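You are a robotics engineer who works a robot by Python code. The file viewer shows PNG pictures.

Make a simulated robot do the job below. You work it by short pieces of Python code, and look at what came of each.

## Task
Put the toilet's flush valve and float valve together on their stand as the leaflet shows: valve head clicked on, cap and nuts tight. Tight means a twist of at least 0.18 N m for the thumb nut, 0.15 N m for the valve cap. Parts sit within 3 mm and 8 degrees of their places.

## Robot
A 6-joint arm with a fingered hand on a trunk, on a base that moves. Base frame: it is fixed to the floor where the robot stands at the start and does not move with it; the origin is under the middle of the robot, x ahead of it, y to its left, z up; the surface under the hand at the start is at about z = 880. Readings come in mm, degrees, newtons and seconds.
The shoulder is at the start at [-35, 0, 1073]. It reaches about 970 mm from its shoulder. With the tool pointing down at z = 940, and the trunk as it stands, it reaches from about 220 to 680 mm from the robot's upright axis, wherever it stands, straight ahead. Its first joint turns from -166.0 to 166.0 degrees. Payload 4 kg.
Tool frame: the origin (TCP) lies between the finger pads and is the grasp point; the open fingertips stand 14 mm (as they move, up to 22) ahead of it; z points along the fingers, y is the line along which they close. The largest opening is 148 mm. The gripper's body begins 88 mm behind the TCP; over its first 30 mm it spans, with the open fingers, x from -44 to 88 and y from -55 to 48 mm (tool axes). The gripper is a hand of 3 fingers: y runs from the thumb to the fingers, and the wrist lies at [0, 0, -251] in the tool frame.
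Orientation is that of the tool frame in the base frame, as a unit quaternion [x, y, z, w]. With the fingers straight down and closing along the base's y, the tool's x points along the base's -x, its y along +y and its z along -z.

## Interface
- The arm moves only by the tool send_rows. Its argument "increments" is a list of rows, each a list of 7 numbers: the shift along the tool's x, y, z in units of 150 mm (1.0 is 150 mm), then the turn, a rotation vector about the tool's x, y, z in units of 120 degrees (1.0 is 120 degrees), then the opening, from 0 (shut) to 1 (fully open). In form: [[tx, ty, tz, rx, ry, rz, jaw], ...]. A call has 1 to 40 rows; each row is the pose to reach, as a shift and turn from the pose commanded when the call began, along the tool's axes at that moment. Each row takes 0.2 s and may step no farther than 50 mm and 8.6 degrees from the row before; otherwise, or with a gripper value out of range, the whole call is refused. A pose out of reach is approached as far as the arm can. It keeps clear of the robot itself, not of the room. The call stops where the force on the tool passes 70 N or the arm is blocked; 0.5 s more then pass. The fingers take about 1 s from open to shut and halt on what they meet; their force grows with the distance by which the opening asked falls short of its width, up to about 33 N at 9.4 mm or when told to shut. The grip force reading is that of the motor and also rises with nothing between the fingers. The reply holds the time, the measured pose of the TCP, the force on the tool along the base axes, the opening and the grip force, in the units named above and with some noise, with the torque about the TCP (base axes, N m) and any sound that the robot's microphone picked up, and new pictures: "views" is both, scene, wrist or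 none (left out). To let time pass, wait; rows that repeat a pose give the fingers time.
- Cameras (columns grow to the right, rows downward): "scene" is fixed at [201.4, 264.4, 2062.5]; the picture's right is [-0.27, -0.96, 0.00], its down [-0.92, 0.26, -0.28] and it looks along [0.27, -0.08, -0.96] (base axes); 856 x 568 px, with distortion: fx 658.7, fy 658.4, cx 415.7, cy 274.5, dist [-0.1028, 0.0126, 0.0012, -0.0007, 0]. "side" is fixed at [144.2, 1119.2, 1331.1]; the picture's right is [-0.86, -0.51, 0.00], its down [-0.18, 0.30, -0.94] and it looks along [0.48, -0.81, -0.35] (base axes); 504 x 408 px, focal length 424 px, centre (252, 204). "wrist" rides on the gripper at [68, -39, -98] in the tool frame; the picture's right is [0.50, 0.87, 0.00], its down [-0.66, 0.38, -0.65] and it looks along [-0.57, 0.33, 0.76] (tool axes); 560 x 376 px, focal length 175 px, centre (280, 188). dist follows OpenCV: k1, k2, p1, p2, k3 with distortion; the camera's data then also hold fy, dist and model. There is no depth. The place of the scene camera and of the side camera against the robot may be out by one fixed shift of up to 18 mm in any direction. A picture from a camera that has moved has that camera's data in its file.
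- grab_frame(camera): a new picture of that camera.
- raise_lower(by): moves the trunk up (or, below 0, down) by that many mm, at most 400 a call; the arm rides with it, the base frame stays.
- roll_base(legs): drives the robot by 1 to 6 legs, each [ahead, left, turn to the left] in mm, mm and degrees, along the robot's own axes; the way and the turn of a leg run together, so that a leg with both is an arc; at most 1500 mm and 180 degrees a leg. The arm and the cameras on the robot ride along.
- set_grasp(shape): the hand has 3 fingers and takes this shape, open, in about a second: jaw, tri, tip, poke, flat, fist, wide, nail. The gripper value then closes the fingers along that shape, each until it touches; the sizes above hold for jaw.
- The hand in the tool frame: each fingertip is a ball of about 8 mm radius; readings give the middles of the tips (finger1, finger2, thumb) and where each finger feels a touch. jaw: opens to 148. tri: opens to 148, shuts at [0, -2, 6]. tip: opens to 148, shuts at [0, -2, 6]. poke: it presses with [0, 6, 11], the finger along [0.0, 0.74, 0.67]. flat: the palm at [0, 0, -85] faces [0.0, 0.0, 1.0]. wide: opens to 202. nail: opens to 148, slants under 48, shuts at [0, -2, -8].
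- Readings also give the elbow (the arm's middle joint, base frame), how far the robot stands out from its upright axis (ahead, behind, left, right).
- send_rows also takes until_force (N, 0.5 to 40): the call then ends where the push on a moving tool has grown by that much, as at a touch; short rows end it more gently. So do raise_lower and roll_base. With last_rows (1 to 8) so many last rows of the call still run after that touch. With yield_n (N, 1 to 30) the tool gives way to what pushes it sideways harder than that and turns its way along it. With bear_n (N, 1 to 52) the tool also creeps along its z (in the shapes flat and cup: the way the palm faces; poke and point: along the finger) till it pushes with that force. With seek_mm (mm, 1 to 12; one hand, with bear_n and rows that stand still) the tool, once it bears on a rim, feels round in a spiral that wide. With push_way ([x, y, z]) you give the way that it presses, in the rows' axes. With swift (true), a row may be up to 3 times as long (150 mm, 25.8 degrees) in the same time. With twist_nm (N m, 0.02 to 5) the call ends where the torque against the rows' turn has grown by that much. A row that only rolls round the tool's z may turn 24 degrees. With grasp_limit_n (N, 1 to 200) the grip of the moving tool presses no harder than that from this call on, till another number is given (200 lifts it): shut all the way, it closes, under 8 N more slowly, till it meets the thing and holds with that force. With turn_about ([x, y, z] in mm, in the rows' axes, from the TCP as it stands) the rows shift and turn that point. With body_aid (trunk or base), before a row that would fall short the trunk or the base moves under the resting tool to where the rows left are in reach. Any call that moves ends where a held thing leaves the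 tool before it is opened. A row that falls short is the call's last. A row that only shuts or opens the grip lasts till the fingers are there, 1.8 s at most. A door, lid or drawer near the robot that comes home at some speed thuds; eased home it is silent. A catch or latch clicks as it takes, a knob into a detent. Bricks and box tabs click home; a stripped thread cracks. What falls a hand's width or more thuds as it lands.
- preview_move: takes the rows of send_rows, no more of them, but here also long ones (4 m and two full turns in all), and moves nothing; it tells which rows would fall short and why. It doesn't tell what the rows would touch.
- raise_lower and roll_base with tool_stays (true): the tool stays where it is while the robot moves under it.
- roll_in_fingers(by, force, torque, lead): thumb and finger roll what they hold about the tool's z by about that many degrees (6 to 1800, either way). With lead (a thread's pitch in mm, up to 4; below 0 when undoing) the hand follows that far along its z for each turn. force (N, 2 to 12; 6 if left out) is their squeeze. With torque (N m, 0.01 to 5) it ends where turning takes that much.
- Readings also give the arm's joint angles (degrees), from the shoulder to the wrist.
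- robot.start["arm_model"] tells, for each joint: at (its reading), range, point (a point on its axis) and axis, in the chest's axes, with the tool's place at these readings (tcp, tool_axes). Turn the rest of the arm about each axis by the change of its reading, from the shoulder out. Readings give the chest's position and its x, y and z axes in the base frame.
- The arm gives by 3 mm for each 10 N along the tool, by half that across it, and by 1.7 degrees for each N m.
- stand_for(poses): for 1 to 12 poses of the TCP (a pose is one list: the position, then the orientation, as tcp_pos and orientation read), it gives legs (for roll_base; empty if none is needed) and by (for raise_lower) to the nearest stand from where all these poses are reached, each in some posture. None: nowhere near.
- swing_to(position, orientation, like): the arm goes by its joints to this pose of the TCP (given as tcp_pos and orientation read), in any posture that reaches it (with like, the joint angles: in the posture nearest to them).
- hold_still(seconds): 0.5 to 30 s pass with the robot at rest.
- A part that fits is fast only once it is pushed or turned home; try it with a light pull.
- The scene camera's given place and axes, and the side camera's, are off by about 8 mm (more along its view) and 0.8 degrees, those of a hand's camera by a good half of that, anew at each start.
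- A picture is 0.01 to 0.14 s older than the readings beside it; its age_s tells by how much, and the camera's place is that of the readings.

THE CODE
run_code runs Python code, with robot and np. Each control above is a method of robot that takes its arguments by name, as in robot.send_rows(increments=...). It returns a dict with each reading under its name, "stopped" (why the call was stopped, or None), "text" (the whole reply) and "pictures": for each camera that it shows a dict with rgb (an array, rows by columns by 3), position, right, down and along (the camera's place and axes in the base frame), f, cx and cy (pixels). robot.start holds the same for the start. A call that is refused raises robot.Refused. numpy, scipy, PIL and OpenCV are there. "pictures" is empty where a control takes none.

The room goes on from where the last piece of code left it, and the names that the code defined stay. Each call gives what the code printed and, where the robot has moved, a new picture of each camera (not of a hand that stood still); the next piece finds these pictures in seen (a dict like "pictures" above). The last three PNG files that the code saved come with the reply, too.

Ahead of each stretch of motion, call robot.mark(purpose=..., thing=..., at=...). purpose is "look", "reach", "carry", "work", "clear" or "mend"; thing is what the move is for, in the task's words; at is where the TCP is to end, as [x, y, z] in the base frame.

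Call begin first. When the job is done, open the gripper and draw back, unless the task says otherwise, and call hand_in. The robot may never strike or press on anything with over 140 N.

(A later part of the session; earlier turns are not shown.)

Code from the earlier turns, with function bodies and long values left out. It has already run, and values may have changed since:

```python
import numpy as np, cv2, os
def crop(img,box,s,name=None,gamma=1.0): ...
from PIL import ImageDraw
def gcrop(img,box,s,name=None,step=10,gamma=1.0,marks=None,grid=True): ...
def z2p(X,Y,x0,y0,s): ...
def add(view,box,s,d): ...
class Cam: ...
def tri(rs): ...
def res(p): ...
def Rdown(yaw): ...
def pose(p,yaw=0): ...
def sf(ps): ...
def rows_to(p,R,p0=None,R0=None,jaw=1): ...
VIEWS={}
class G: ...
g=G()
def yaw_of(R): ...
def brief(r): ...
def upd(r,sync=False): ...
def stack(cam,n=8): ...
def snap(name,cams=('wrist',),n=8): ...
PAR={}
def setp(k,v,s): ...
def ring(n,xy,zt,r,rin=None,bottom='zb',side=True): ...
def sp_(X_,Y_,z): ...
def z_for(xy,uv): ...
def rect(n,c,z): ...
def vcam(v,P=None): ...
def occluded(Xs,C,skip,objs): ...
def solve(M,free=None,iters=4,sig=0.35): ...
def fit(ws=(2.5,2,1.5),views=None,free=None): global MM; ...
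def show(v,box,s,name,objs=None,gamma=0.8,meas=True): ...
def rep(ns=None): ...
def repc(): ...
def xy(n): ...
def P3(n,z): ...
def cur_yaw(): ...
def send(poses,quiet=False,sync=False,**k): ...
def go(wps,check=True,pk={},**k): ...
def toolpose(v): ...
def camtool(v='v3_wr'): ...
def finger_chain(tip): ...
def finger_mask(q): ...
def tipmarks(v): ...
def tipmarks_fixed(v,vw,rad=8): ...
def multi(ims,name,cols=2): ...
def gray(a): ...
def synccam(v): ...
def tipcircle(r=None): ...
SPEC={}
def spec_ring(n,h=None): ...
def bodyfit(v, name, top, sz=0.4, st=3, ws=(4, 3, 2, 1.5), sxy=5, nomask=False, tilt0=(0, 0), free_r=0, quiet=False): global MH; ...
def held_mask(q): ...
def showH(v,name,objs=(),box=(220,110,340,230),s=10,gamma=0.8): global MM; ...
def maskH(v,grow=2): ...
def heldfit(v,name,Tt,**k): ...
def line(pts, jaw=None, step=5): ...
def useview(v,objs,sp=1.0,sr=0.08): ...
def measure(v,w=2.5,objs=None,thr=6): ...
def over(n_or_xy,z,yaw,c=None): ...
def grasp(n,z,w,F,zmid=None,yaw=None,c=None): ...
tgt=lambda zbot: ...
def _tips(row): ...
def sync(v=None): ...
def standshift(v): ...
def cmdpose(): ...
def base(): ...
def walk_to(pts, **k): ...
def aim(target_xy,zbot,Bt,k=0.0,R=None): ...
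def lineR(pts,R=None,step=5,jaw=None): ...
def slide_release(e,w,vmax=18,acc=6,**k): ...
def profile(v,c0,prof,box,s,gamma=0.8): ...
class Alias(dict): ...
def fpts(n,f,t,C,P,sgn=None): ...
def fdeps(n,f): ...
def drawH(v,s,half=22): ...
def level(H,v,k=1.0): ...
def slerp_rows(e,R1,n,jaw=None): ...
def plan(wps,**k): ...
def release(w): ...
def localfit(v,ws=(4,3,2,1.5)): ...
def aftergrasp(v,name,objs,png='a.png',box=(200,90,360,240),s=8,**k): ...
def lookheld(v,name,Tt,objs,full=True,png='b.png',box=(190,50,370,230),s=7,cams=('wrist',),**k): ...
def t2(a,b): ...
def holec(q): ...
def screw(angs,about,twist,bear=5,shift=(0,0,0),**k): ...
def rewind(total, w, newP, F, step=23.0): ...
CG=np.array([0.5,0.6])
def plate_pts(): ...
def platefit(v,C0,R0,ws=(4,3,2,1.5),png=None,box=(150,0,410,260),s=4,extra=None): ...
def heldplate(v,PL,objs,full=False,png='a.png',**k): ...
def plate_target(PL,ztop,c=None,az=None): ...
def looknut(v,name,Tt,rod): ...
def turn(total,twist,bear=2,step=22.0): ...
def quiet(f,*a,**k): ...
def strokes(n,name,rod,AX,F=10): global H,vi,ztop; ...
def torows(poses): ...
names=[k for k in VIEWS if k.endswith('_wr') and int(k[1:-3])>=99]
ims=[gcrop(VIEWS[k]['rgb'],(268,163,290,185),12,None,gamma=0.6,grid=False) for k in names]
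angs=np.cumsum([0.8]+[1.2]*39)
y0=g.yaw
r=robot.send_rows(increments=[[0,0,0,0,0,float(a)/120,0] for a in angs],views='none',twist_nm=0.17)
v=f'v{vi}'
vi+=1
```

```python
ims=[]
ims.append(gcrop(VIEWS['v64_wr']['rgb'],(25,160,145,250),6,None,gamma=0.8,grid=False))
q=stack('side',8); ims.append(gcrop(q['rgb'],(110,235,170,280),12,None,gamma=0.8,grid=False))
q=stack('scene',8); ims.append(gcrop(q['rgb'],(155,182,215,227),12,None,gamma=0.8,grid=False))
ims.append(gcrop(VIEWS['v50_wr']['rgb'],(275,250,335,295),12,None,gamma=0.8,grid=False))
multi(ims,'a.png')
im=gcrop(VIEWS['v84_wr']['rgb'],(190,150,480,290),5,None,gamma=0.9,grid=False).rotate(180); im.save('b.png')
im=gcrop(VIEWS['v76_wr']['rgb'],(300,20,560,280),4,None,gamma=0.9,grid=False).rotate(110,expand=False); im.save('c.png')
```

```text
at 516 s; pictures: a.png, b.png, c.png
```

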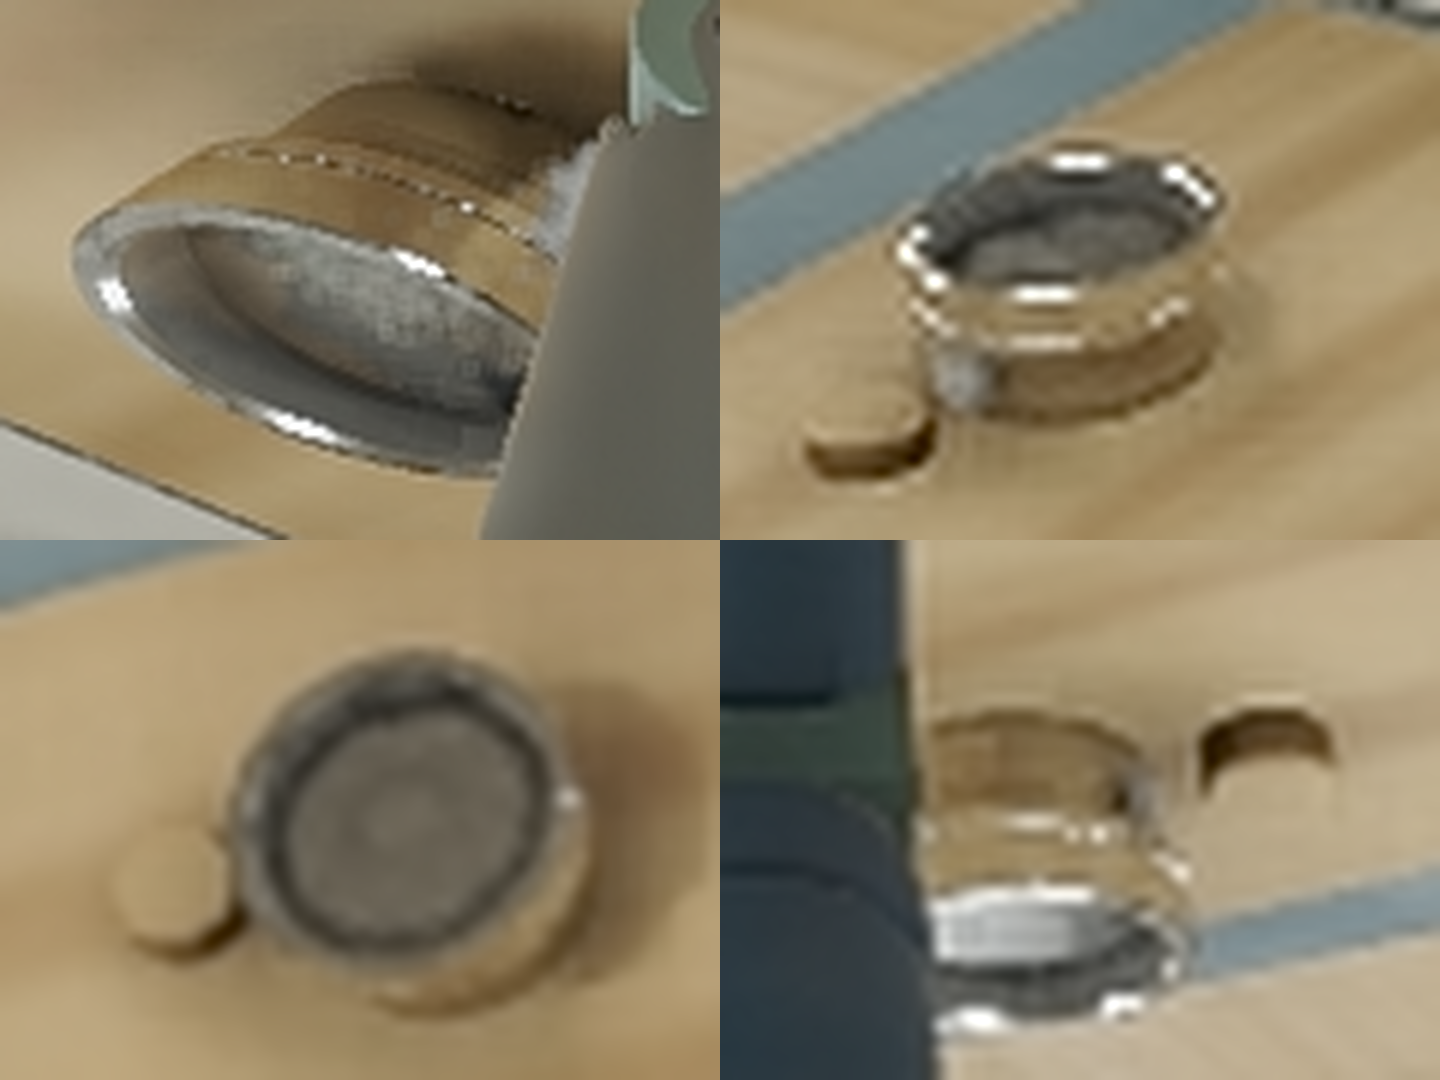

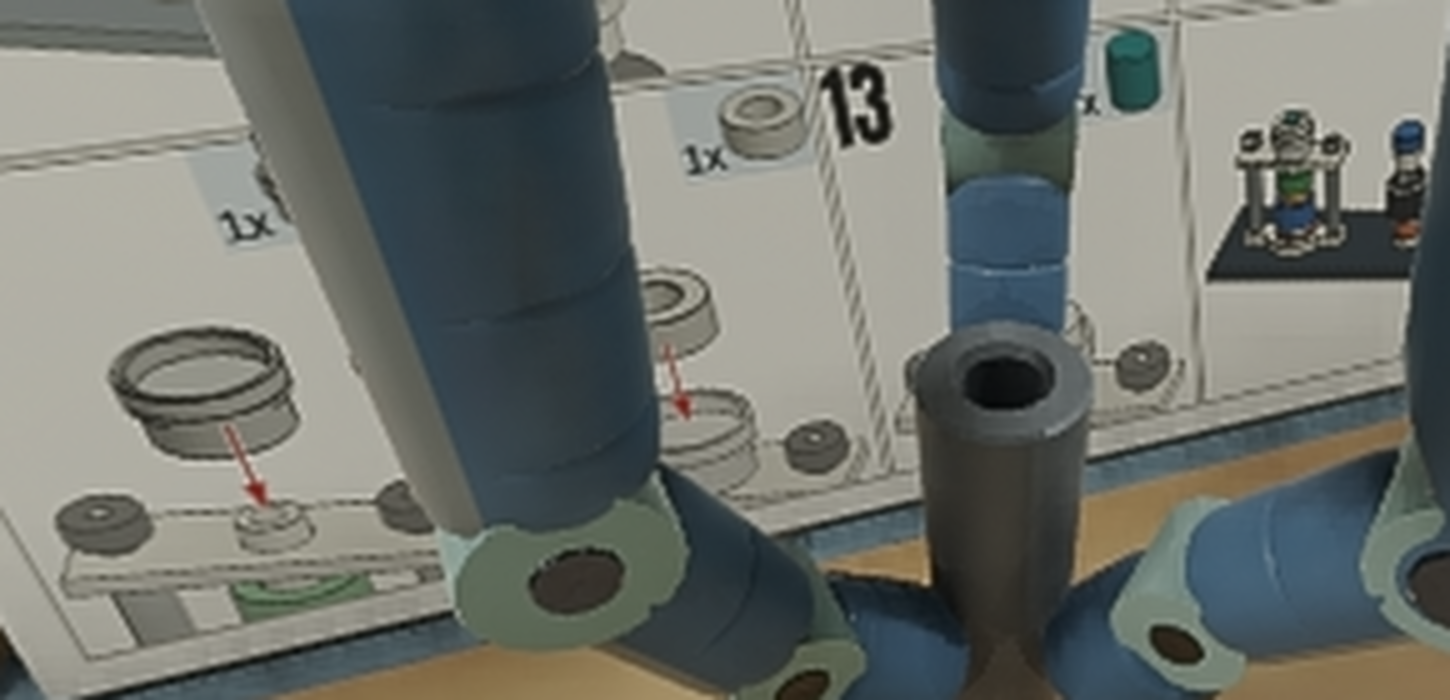

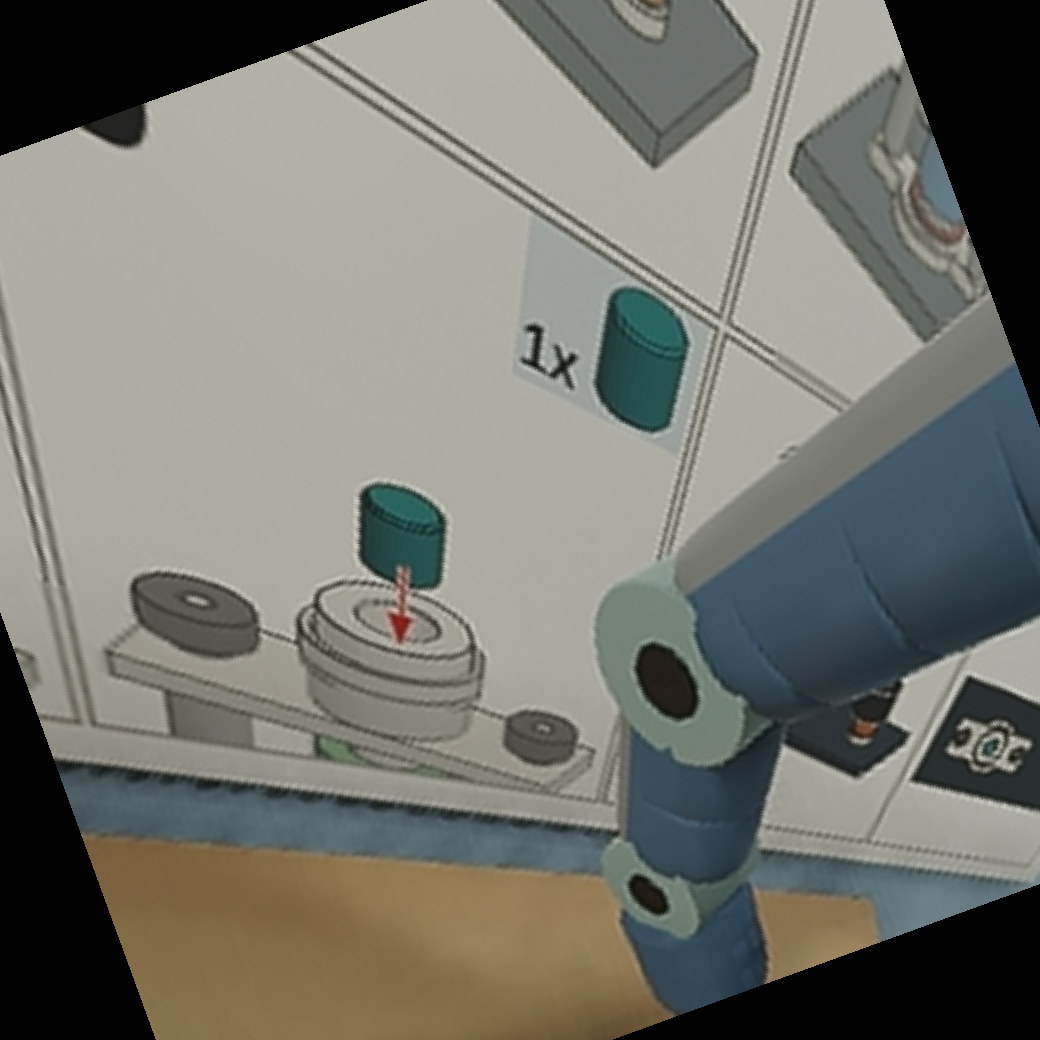

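```python
g.yaw=-173.5
robot.mark(purpose='clear',thing='second thumb nut',at=[490.0,-76.0,1072.0])
r=release(33)
r=go([((490,-76,1056),-173,33,10),((492,-85,1074),-160,50)])
robot.mark(purpose='reach',thing='chrome bezel',at=[769.0,551.0,915.0])
walk_to([(12,950),(75,1020),(390,1020)])
```

```text
t=516.7 p=[490.2, -76.4, 1025.4] ypr=[-173.69, -0.23, 0.01] F=[0.3, -0.3, -0.6] T=[0.0, -0.02, 0.02] w=32.5 gf=0.2 stop=None
   tips [[20.4, 10.4, 5.3], [-19.9, 11.4, 6.3], [0.2, -22.5, 5.3]] j [14.0, 20.8, 0.0, 102.6, 2.0, 50.5, 65.7] {'mean force': [-0.2, -0.09, 0.32], "joints allow a turn about the tool's z of": [100.0, -230.0], 'stops so far': 1}
t=518.4 p=[491.6, -85.0, 1074.2] ypr=[-160.19, 0.13, 0.09] F=[0.3, -0.8, -0.6] T=[-0.02, -0.01, 0.0] w=49.3 gf=0.0 stop=None
   tips [[29.2, 17.6, 6.5], [-29.3, 16.5, 6.0], [0.7, -33.8, 6.4]] j [15.2, 17.9, 0.0, 97.9, 2.0, 58.4, 51.3] {"joints allow a turn about the tool's z of": [120.0, -220.0], 'stops so far': 1}
t=529.8 p=[853.8, 906.8, 1074.7] ypr=[-159.85, -0.09, 0.13] F=[0.7, 0.2, 0.0] T=[-0.02, 0.04, -0.01] w=49.5 gf=0.1 stop=None
   tips [[29.2, 17.6, 6.5], [-29.3, 16.5, 6.0], [0.7, -33.8, 6.4]] j [15.1, 17.9, 0.0, 97.9, 2.0, 58.3, 51.4] {'stops so far': 1}
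base [ 395.3 1050.    -2.3] [-295.0, 21.0]
at 530 s; pictures: scene, wrist, side
```

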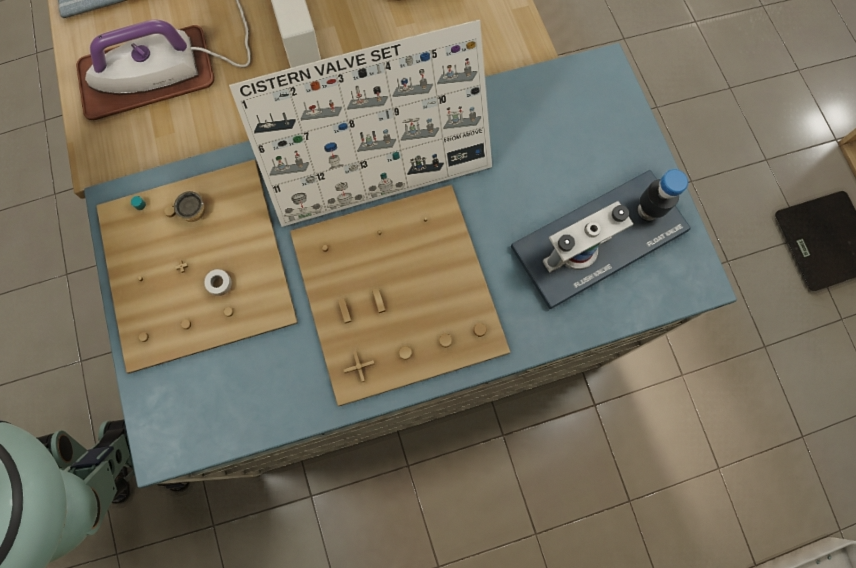

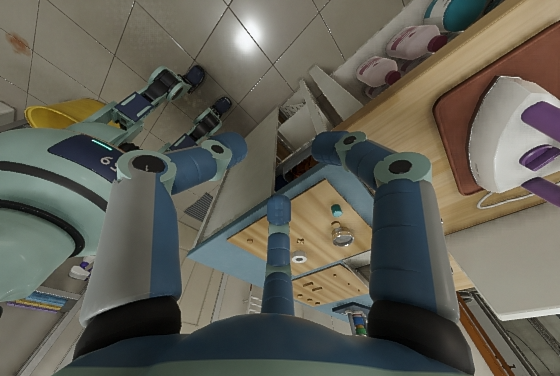

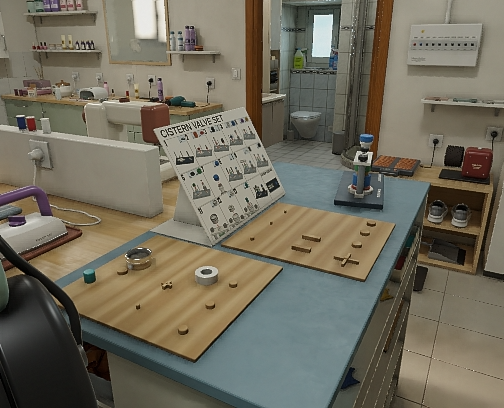

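```python
g.yaw=cur_yaw(); print(g.yaw)
e=over('bezel',958,-136,CG)
r=go([((795,660,1045),-145,66,60),(np.r_[e[0]+1,e[1]+8,990],-136,72,25),(e,-136,72)])
v=f'v{vi}'; vi+=1; snap(v); v+='_wr'; useview(v,['teal','wring','LB'])
localfit(v); sync(v); vb=v
c0=xy('bezel')
multi([gcrop(VIEWS[v]['rgb'],(240,100,320,180),9,None,gamma=0.8,grid=False),profile(v,c0,[(26.4,912),(26.4,902),(23,885.7)],(240,100,320,180),9)],'a.png')
```

```text
-159.83093040922358
t=532.6 p=[769.0, 552.2, 959.2] ypr=[-135.95, 0.21, -0.09] F=[-1.1, -0.8, 0.4] T=[-0.01, -0.02, -0.01] w=70.4 gf=0.0 stop=None
   tips [[37.7, 21.1, 5.9], [-36.9, 21.9, 6.8], [-0.5, -43.5, 6.0]] j [49.9, 47.9, 0.0, 68.2, 5.1, 60.2, -8.7] {"joints allow a turn about the tool's z of": [180.0, -160.0], 'stops so far': 1}
fit 4 (30, np.float64(0.11395008907168463)); fit 3 (30, np.float64(0.12174019274513387)); fit 2 (30, np.float64(0.11942979071905627)); fit 1.5 (30, np.float64(0.1199462446461241)); 
cmd [768.83 551.25 958.17] [-136.   -0.    0.] actual-cmd [-2.72  0.51  0.58] [-0.01  0.19 -0.1 ]
at 533 s; pictures: scene, wrist, side, a.png
```

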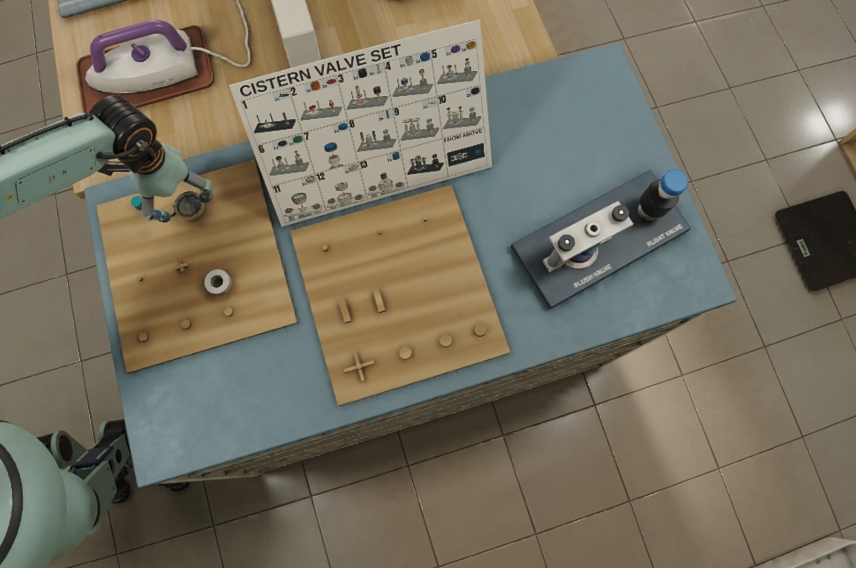

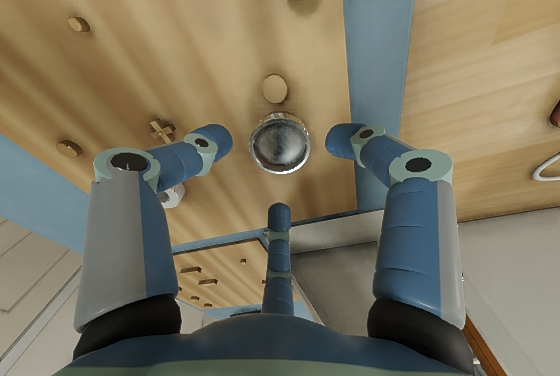

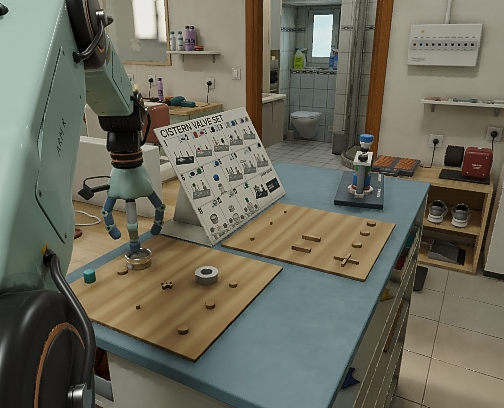

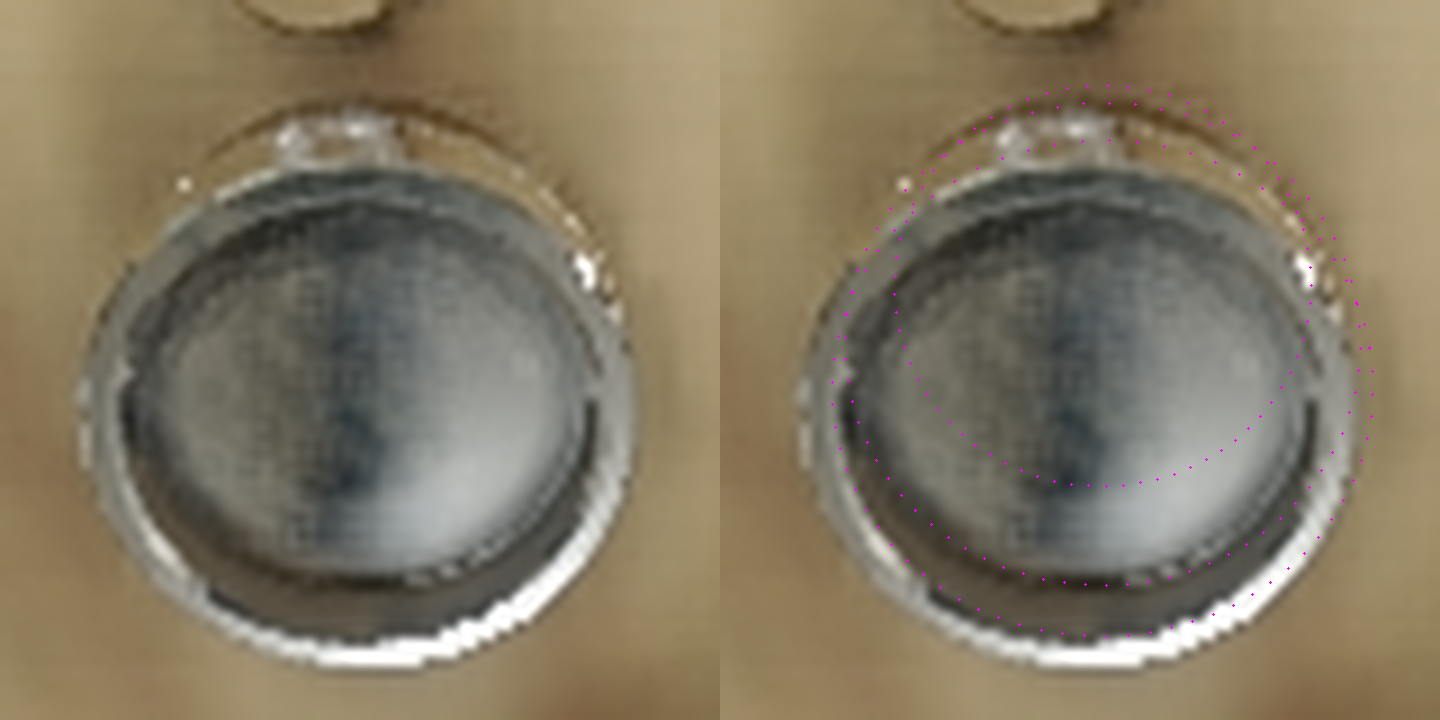

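```python
cands=[(766.2,548.8,912.0),(766.8,551.0,916.0)]
ims=[]
for cx,cy,z in cands:
    pr=[(27.2,z),(23.7,z),(27.2,z-10),(23.7,885.7)]
    ims.append(profile(vb,(cx,cy),pr,(240,100,320,180),6))
    ims.append(profile('v64_wr',(cx,cy),pr,(30,165,126,245),5))
    c=vcam('v0_si'); uv=c.proj(np.array([[cx,cy,900]]))[0]
    ims.append(profile('v0_si',(cx,cy),pr,(118,238,158,278),12))
multi(ims,'a.png',cols=3)
```

```text
at 533 s; pictures: a.png
```

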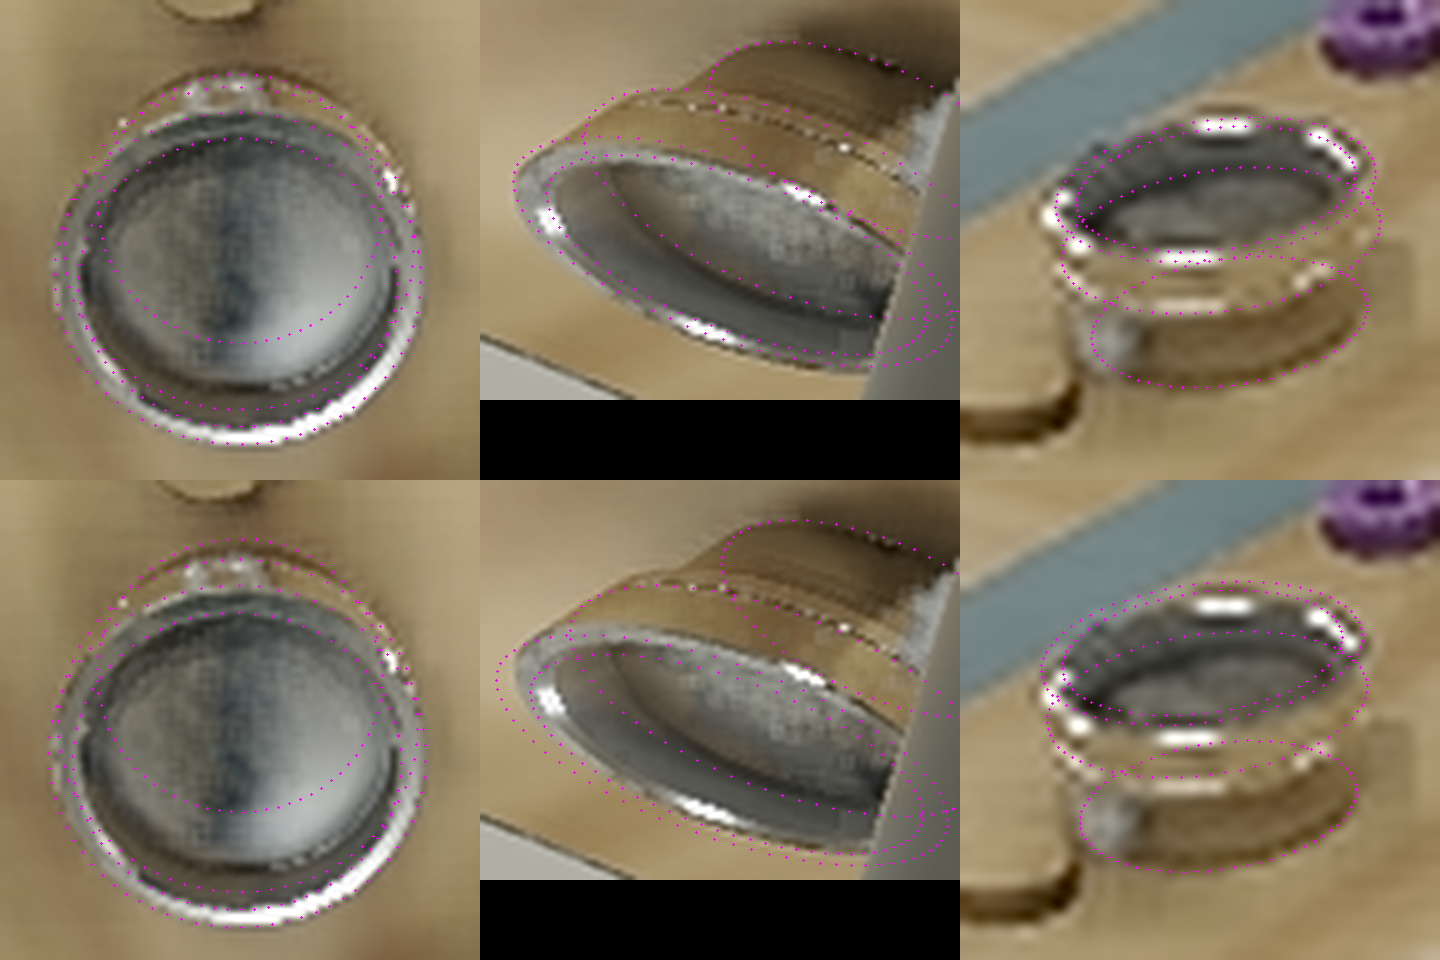

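```python
print([k for k in VIEWS][:40])
print({k:round(v,1) for k,v in PAR.items() if k.split('.')[0] in('bezel','wring','teal','tb')})
from PIL import Image
Image.fromarray(np.clip(VIEWS[vb]['rgb'],0,255).astype('uint8')).resize((1120,752),Image.LANCZOS).save('a.png')
im=profile(vb,(766.2,549.2),[(27,912.3),(23.7,912.3),(27,902),(23.7,885.7)],(200,90,360,240),7)
im.save('b.png') if hasattr(im,'save') else Image.fromarray(im).save('b.png')
```

```text
['v0_wr', 'v0_sc', 'v0_si', 'v1_wr', 'v1_sc', 'v1_si', 'v2_wr', 'v2_sc', 'v2_si', 'v3_wr', 'v3_sc', 'v3_si', 'v4_wr', 'v5_wr', 'v5_sc', 'v5_si', 'v6_wr', 'v7_wr', 'v8_wr', 'v8_si', 'v9_wr', 'v9_si', 'v10_wr', 'v11_wr', 'v12_wr', 'v13_wr', 'v13_sc', 'v14_wr', 'v15_wr', 'v16_wr', 'v17_wr', 'v18_wr', 'v19_wr', 'v20_wr', 'v21_wr', 'v22_wr', 'v23_wr', 'v23_sc', 'v24_wr', 'v25_wr']
{'wring.x': np.float64(609.5), 'wring.y': np.float64(525.2), 'wring.z': np.float64(902.9), 'wring.r': np.float64(22.8), 'wring.ri': np.float64(11.6), 'teal.x': np.float64(804.3), 'teal.y': np.float64(647.9), 'teal.z': np.float64(906.2), 'teal.r': np.float64(10.6), 'tb.x': np.float64(500.8), 'tb.y': np.float64(-128.5), 'tb.z': np.float64(1017.6), 'tb.r': np.float64(11.9), 'tb.ri': np.float64(6.6), 'tb.zf': np.float64(920.0), 'bezel.x': np.float64(769.5), 'bezel.y': np.float64(551.2), 'bezel.z': np.float64(911.9), 'bezel.r': np.float64(26.7)}
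at 533 s; pictures: a.png, b.png
```

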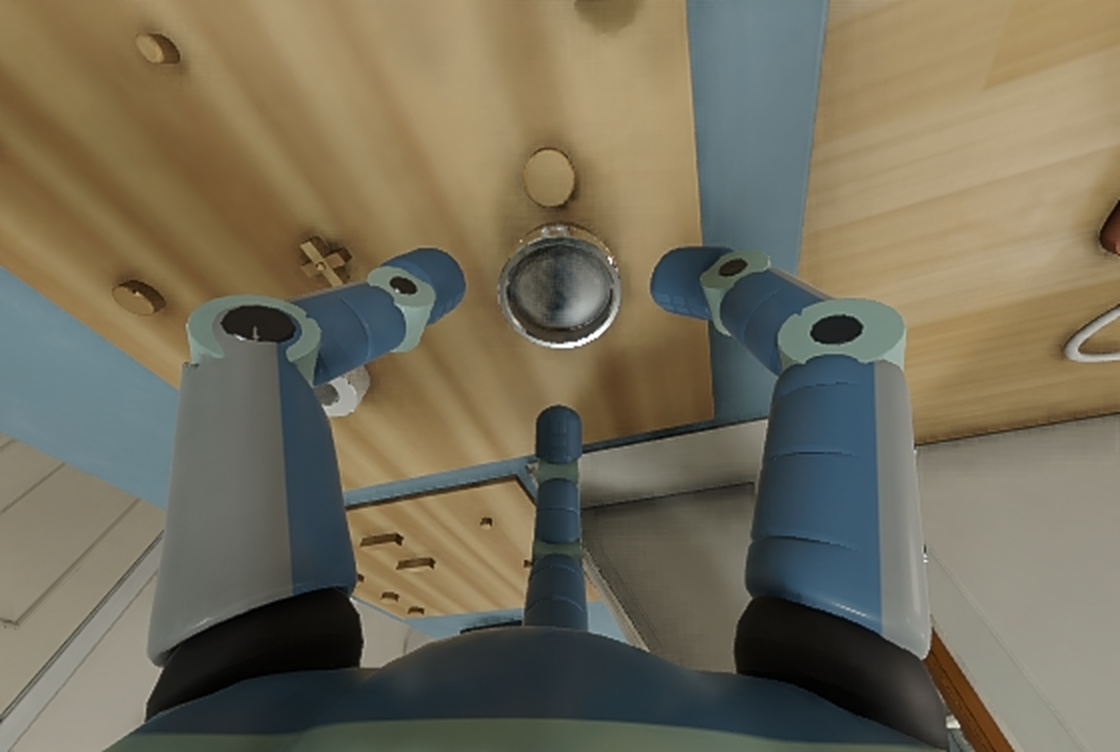

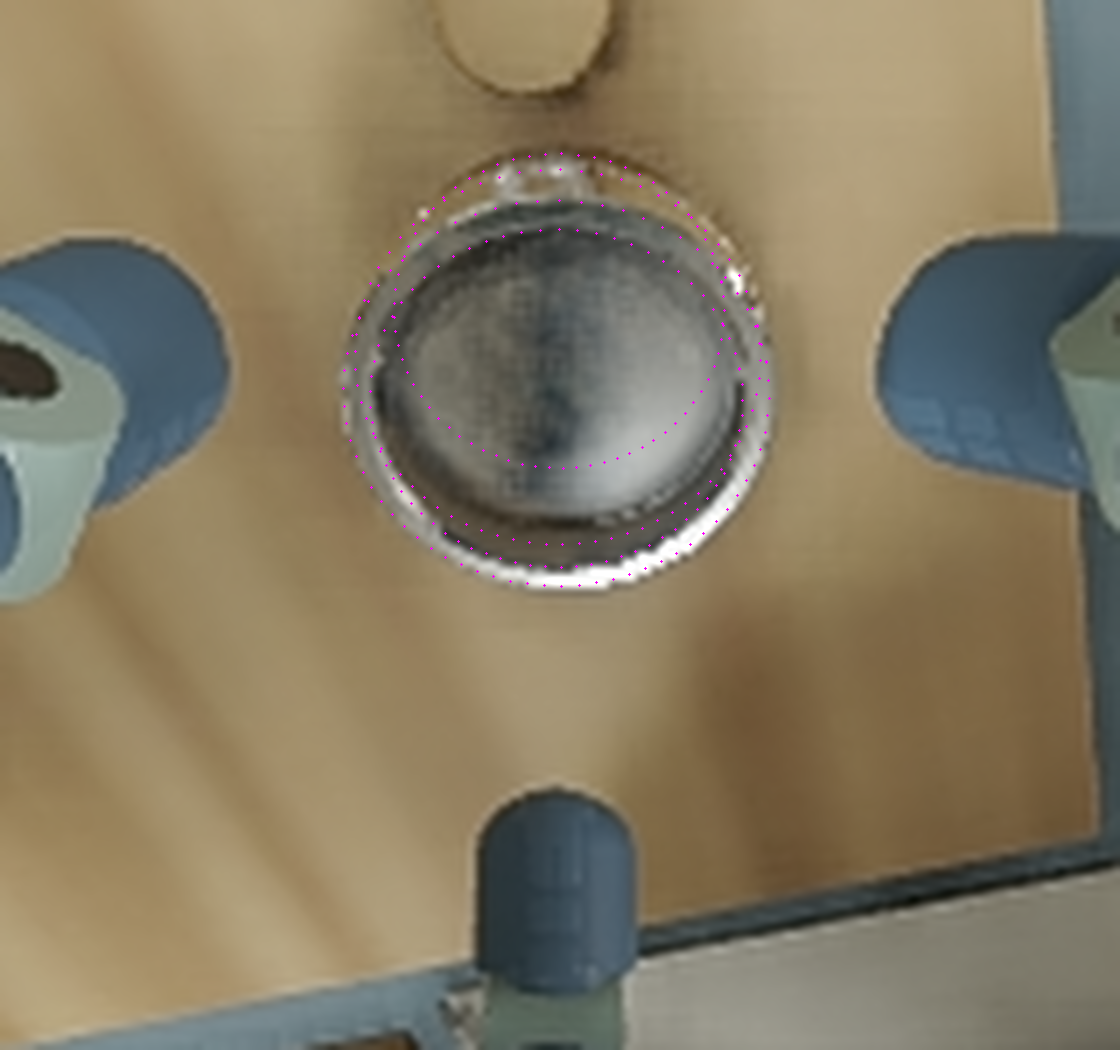

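```python
PAR['bezel.x'],PAR['bezel.y'],PAR['bezel.z']=766.2,549.2,912.3
SPEC['bezel']=dict(F=[('circ',0,27.0,'all'),('circ',0,23.7,'all'),('circ',10,27.0,'near')],h=26.6)
tgt=np.array([766.2,549.2])-np.array([-2.5,0.3])
e=over(tgt,915.8,-136,CG); print(e)
robot.mark(purpose='reach',thing='chrome bezel',at=[float(v) for v in e])
r=grasp(tgt,915.8,66,12,c=CG,yaw=-136)
v=f'v{vi}'; vi+=1
H=aftergrasp(v,'bezel',['LB'],box=(200,90,360,240),s=7)
```

```text
[767.92353508 548.98427469 915.8       ]
t=535.1 p=[768.8, 548.0, 914.3] ypr=[-135.95, 0.21, -0.09] F=[0.7, -1.2, 1.6] T=[0.02, -0.01, 0.03] w=50.8 gf=11.7 stop=None
   tips [[28.1, 16.1, 6.2], [-27.2, 17.1, 5.1], [0.3, -33.8, 5.8]] j [49.8, 51.8, 0.0, 68.3, 5.4, 56.2, -9.0] {'touch': [[24.1, 13.0, 6.3], [-22.6, 12.1, 6.2], [-0.1, -27.5, 7.0]], "joints allow a turn about the tool's z of": [180.0, -160.0], 'stops so far': 1}
fit 3 (22, np.float64(0.1195904284492359)); fit 2 (22, np.float64(0.1002608664072426)); fit 1.5 (21, np.float64(0.08781212950550284)); 
bezel (112, np.float64(0.36243197030260976)) top [766.78 549.53 912.76] bottom [767.14 548.06 886.21] tilt [-0.8  3.2] sd [np.float64(0.11), np.float64(0.15), np.float64(0.24), np.float64(0.59), np.float64(0.41)] tool T,B [ 1.91 -0.66  2.56] [ 1.22  0.67 29.12] {}
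cmd [768.   549.05 915.48] [-1.3599e+02 -0.0000e+00  1.0000e-02] actual-cmd [-2.13 -1.32 -0.16] [-0.    0.13 -0.09]
[[28.0, 15.9, 6.1], [-26.9, 15.9, 6.3], [-0.0, -34.1, 6.3]]
at 535 s; pictures: scene, wrist, side, a.png
```

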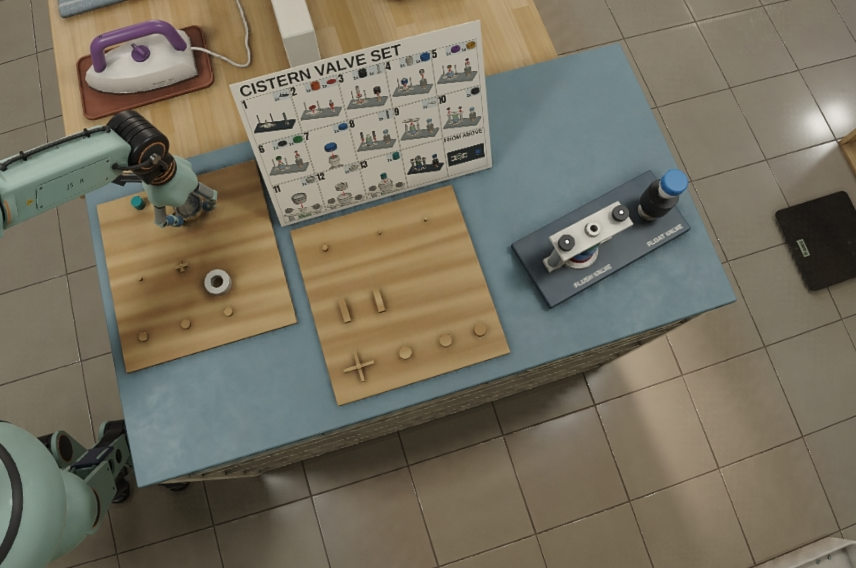

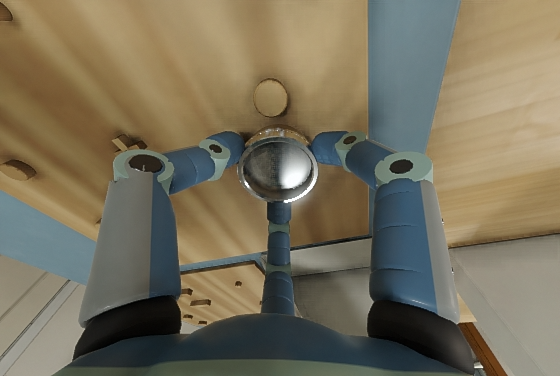

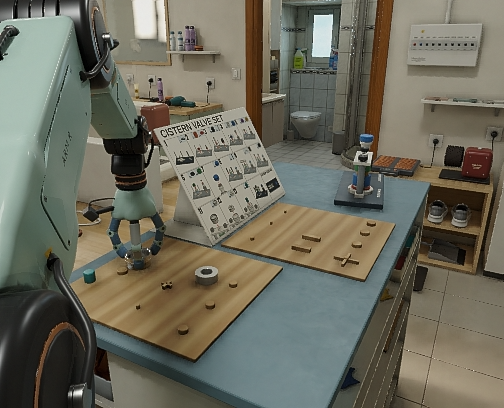

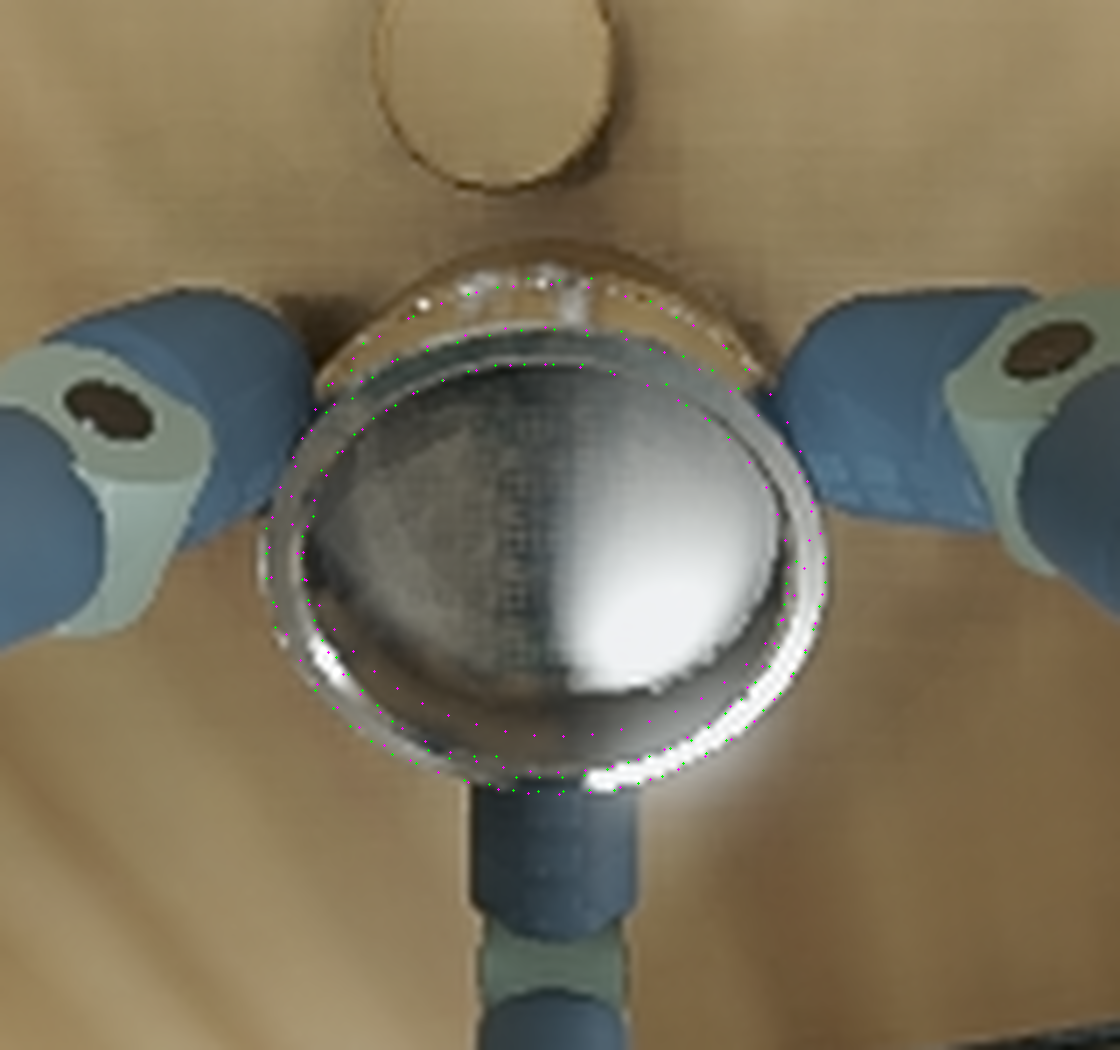

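```python
Tt_b=np.array([1.6,-0.3,2.7])
robot.mark(purpose='carry',thing='chrome bezel',at=[501,-128.5,1037])
p=g.P.copy(); b=base()
r=go([(np.r_[p[:2],965],-136,0,25),(np.r_[b[0]+462,b[1]-335,1090],-136,0)],pk=dict(acc=9))
v=f'v{vi}'; vi+=1; snap(v)
H=heldfit(v+'_wr','bezel',Tt_b); showH(v+'_wr','a.png',box=(200,90,360,240),s=6)
if r['stopped'] is None and r['opening' if 'opening' in r else list(r)[0]] is not None: print({k:r[k] for k in r if k not in('text','pictures')})
```

```text
t=537.9 p=[857.8, 713.9, 1090.9] ypr=[-136.06, 0.04, 0.11] F=[0.6, 0.3, -0.8] T=[-0.01, 0.03, 0.01] w=50.9 gf=12.0 stop=None
   tips [[27.7, 16.0, 5.2], [-27.2, 17.1, 5.1], [-0.6, -32.9, 5.2]] j [33.9, 31.1, 0.0, 74.6, 3.7, 69.4, 8.7] {'touch': [[23.7, 13.8, 6.2], [-22.9, 11.9, 6.3], [-0.3, -28.3, 6.5]], "joints allow a turn about the tool's z of": [160.0, -180.0], 'stops so far': 1}
bezel (116, np.float64(0.3471527125811552)) top [ 856.08  716.24 1086.84] bottom [ 856.28  714.9  1060.27] tilt [-0.4  2.9] sd [np.float64(0.11), np.float64(0.14), np.float64(0.24), np.float64(0.53), np.float64(0.4)] tool T,B [ 1.92 -0.37  2.57] [ 1.08  0.76 29.13] {}
at 538 s; pictures: scene, wrist, side, a.png
```

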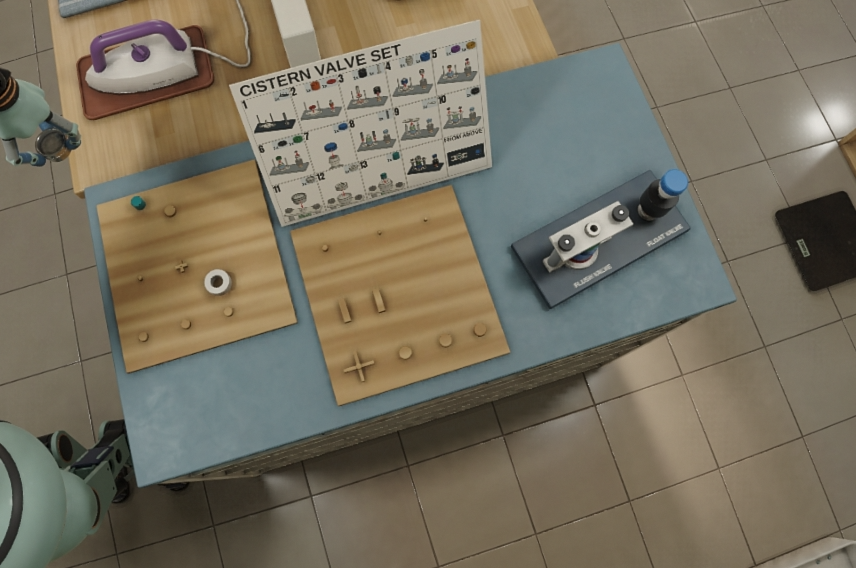

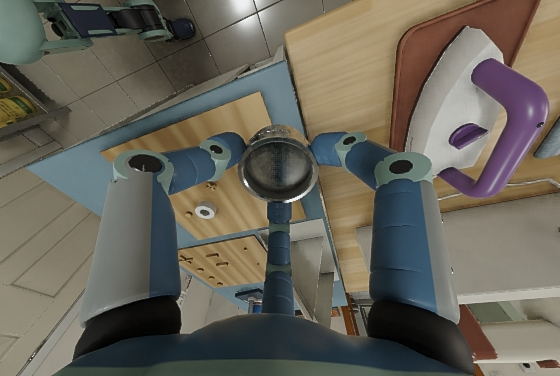

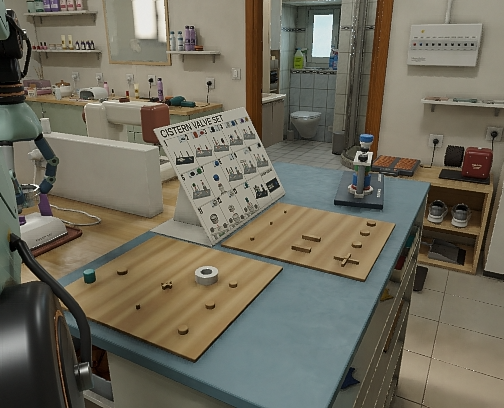

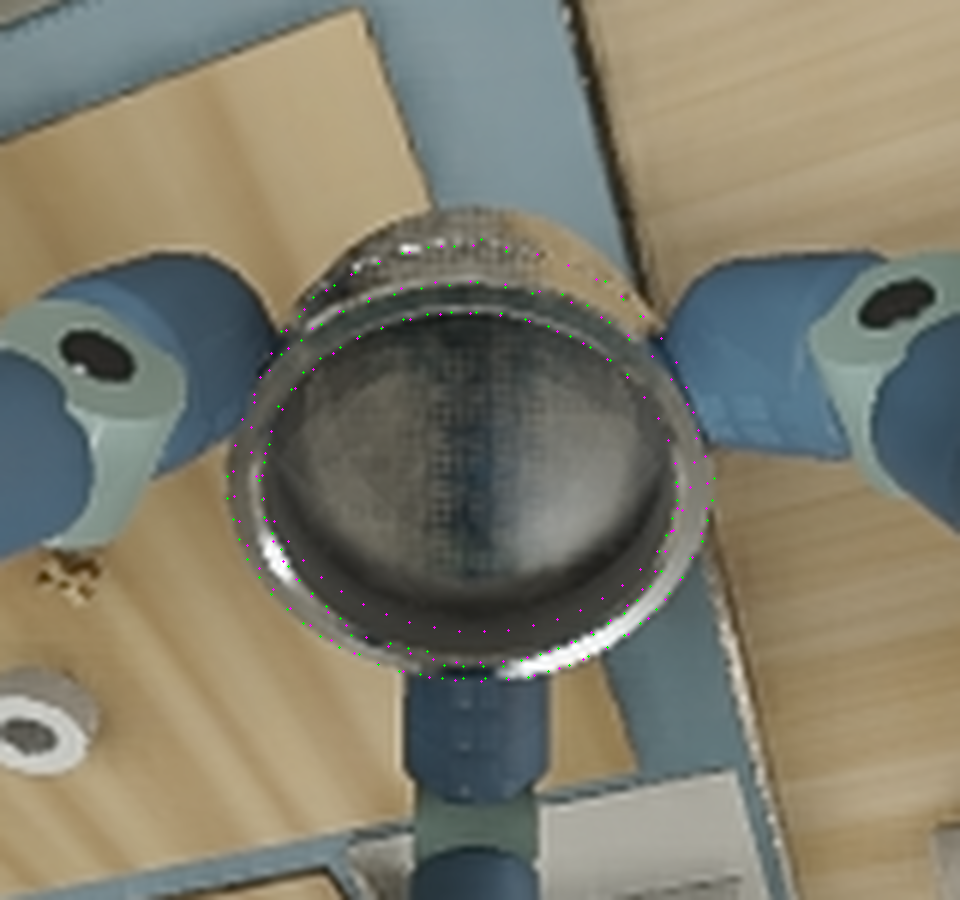

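```python
vv=v+'_wr'; p,R=toolpose(vv); T=p+R.apply([1.6,-0.2,2.6])
ims=[profile(vv,T,[(27,T[2]),(23.7,T[2]),(27,T[2]-17),(23.7,T[2]-11)],(230,115,330,215),8)]
ims.append(profile(vv,T,[(27,T[2]),(23.7,T[2]-26.6),(27,T[2]-26.6)],(230,115,330,215),8))
multi(ims,'a.png')
q=stack('side',4); gcrop(q['rgb'],(0,160,80,240),10,'b.png',grid=False,gamma=0.8)
q=stack('scene',6); gcrop(q['rgb'],(270,160,420,230),9,'c.png',grid=False,gamma=1.2)
print([k for k in VIEWS if k.endswith('wr')][-20:])
```

```text
['v98_wr', 'v99_wr', 'v100_wr', 'v101_wr', 'v102_wr', 'v103_wr', 'v104_wr', 'v105_wr', 'v106_wr', 'v107_wr', 'v108_wr', 'v109_wr', 'v110_wr', 'v111_wr', 'v112_wr', 'v113_wr', 'v114_wr', 'v115_wr', 'v116_wr', 'v117_wr']
at 538 s; pictures: a.png, b.png, c.png
```

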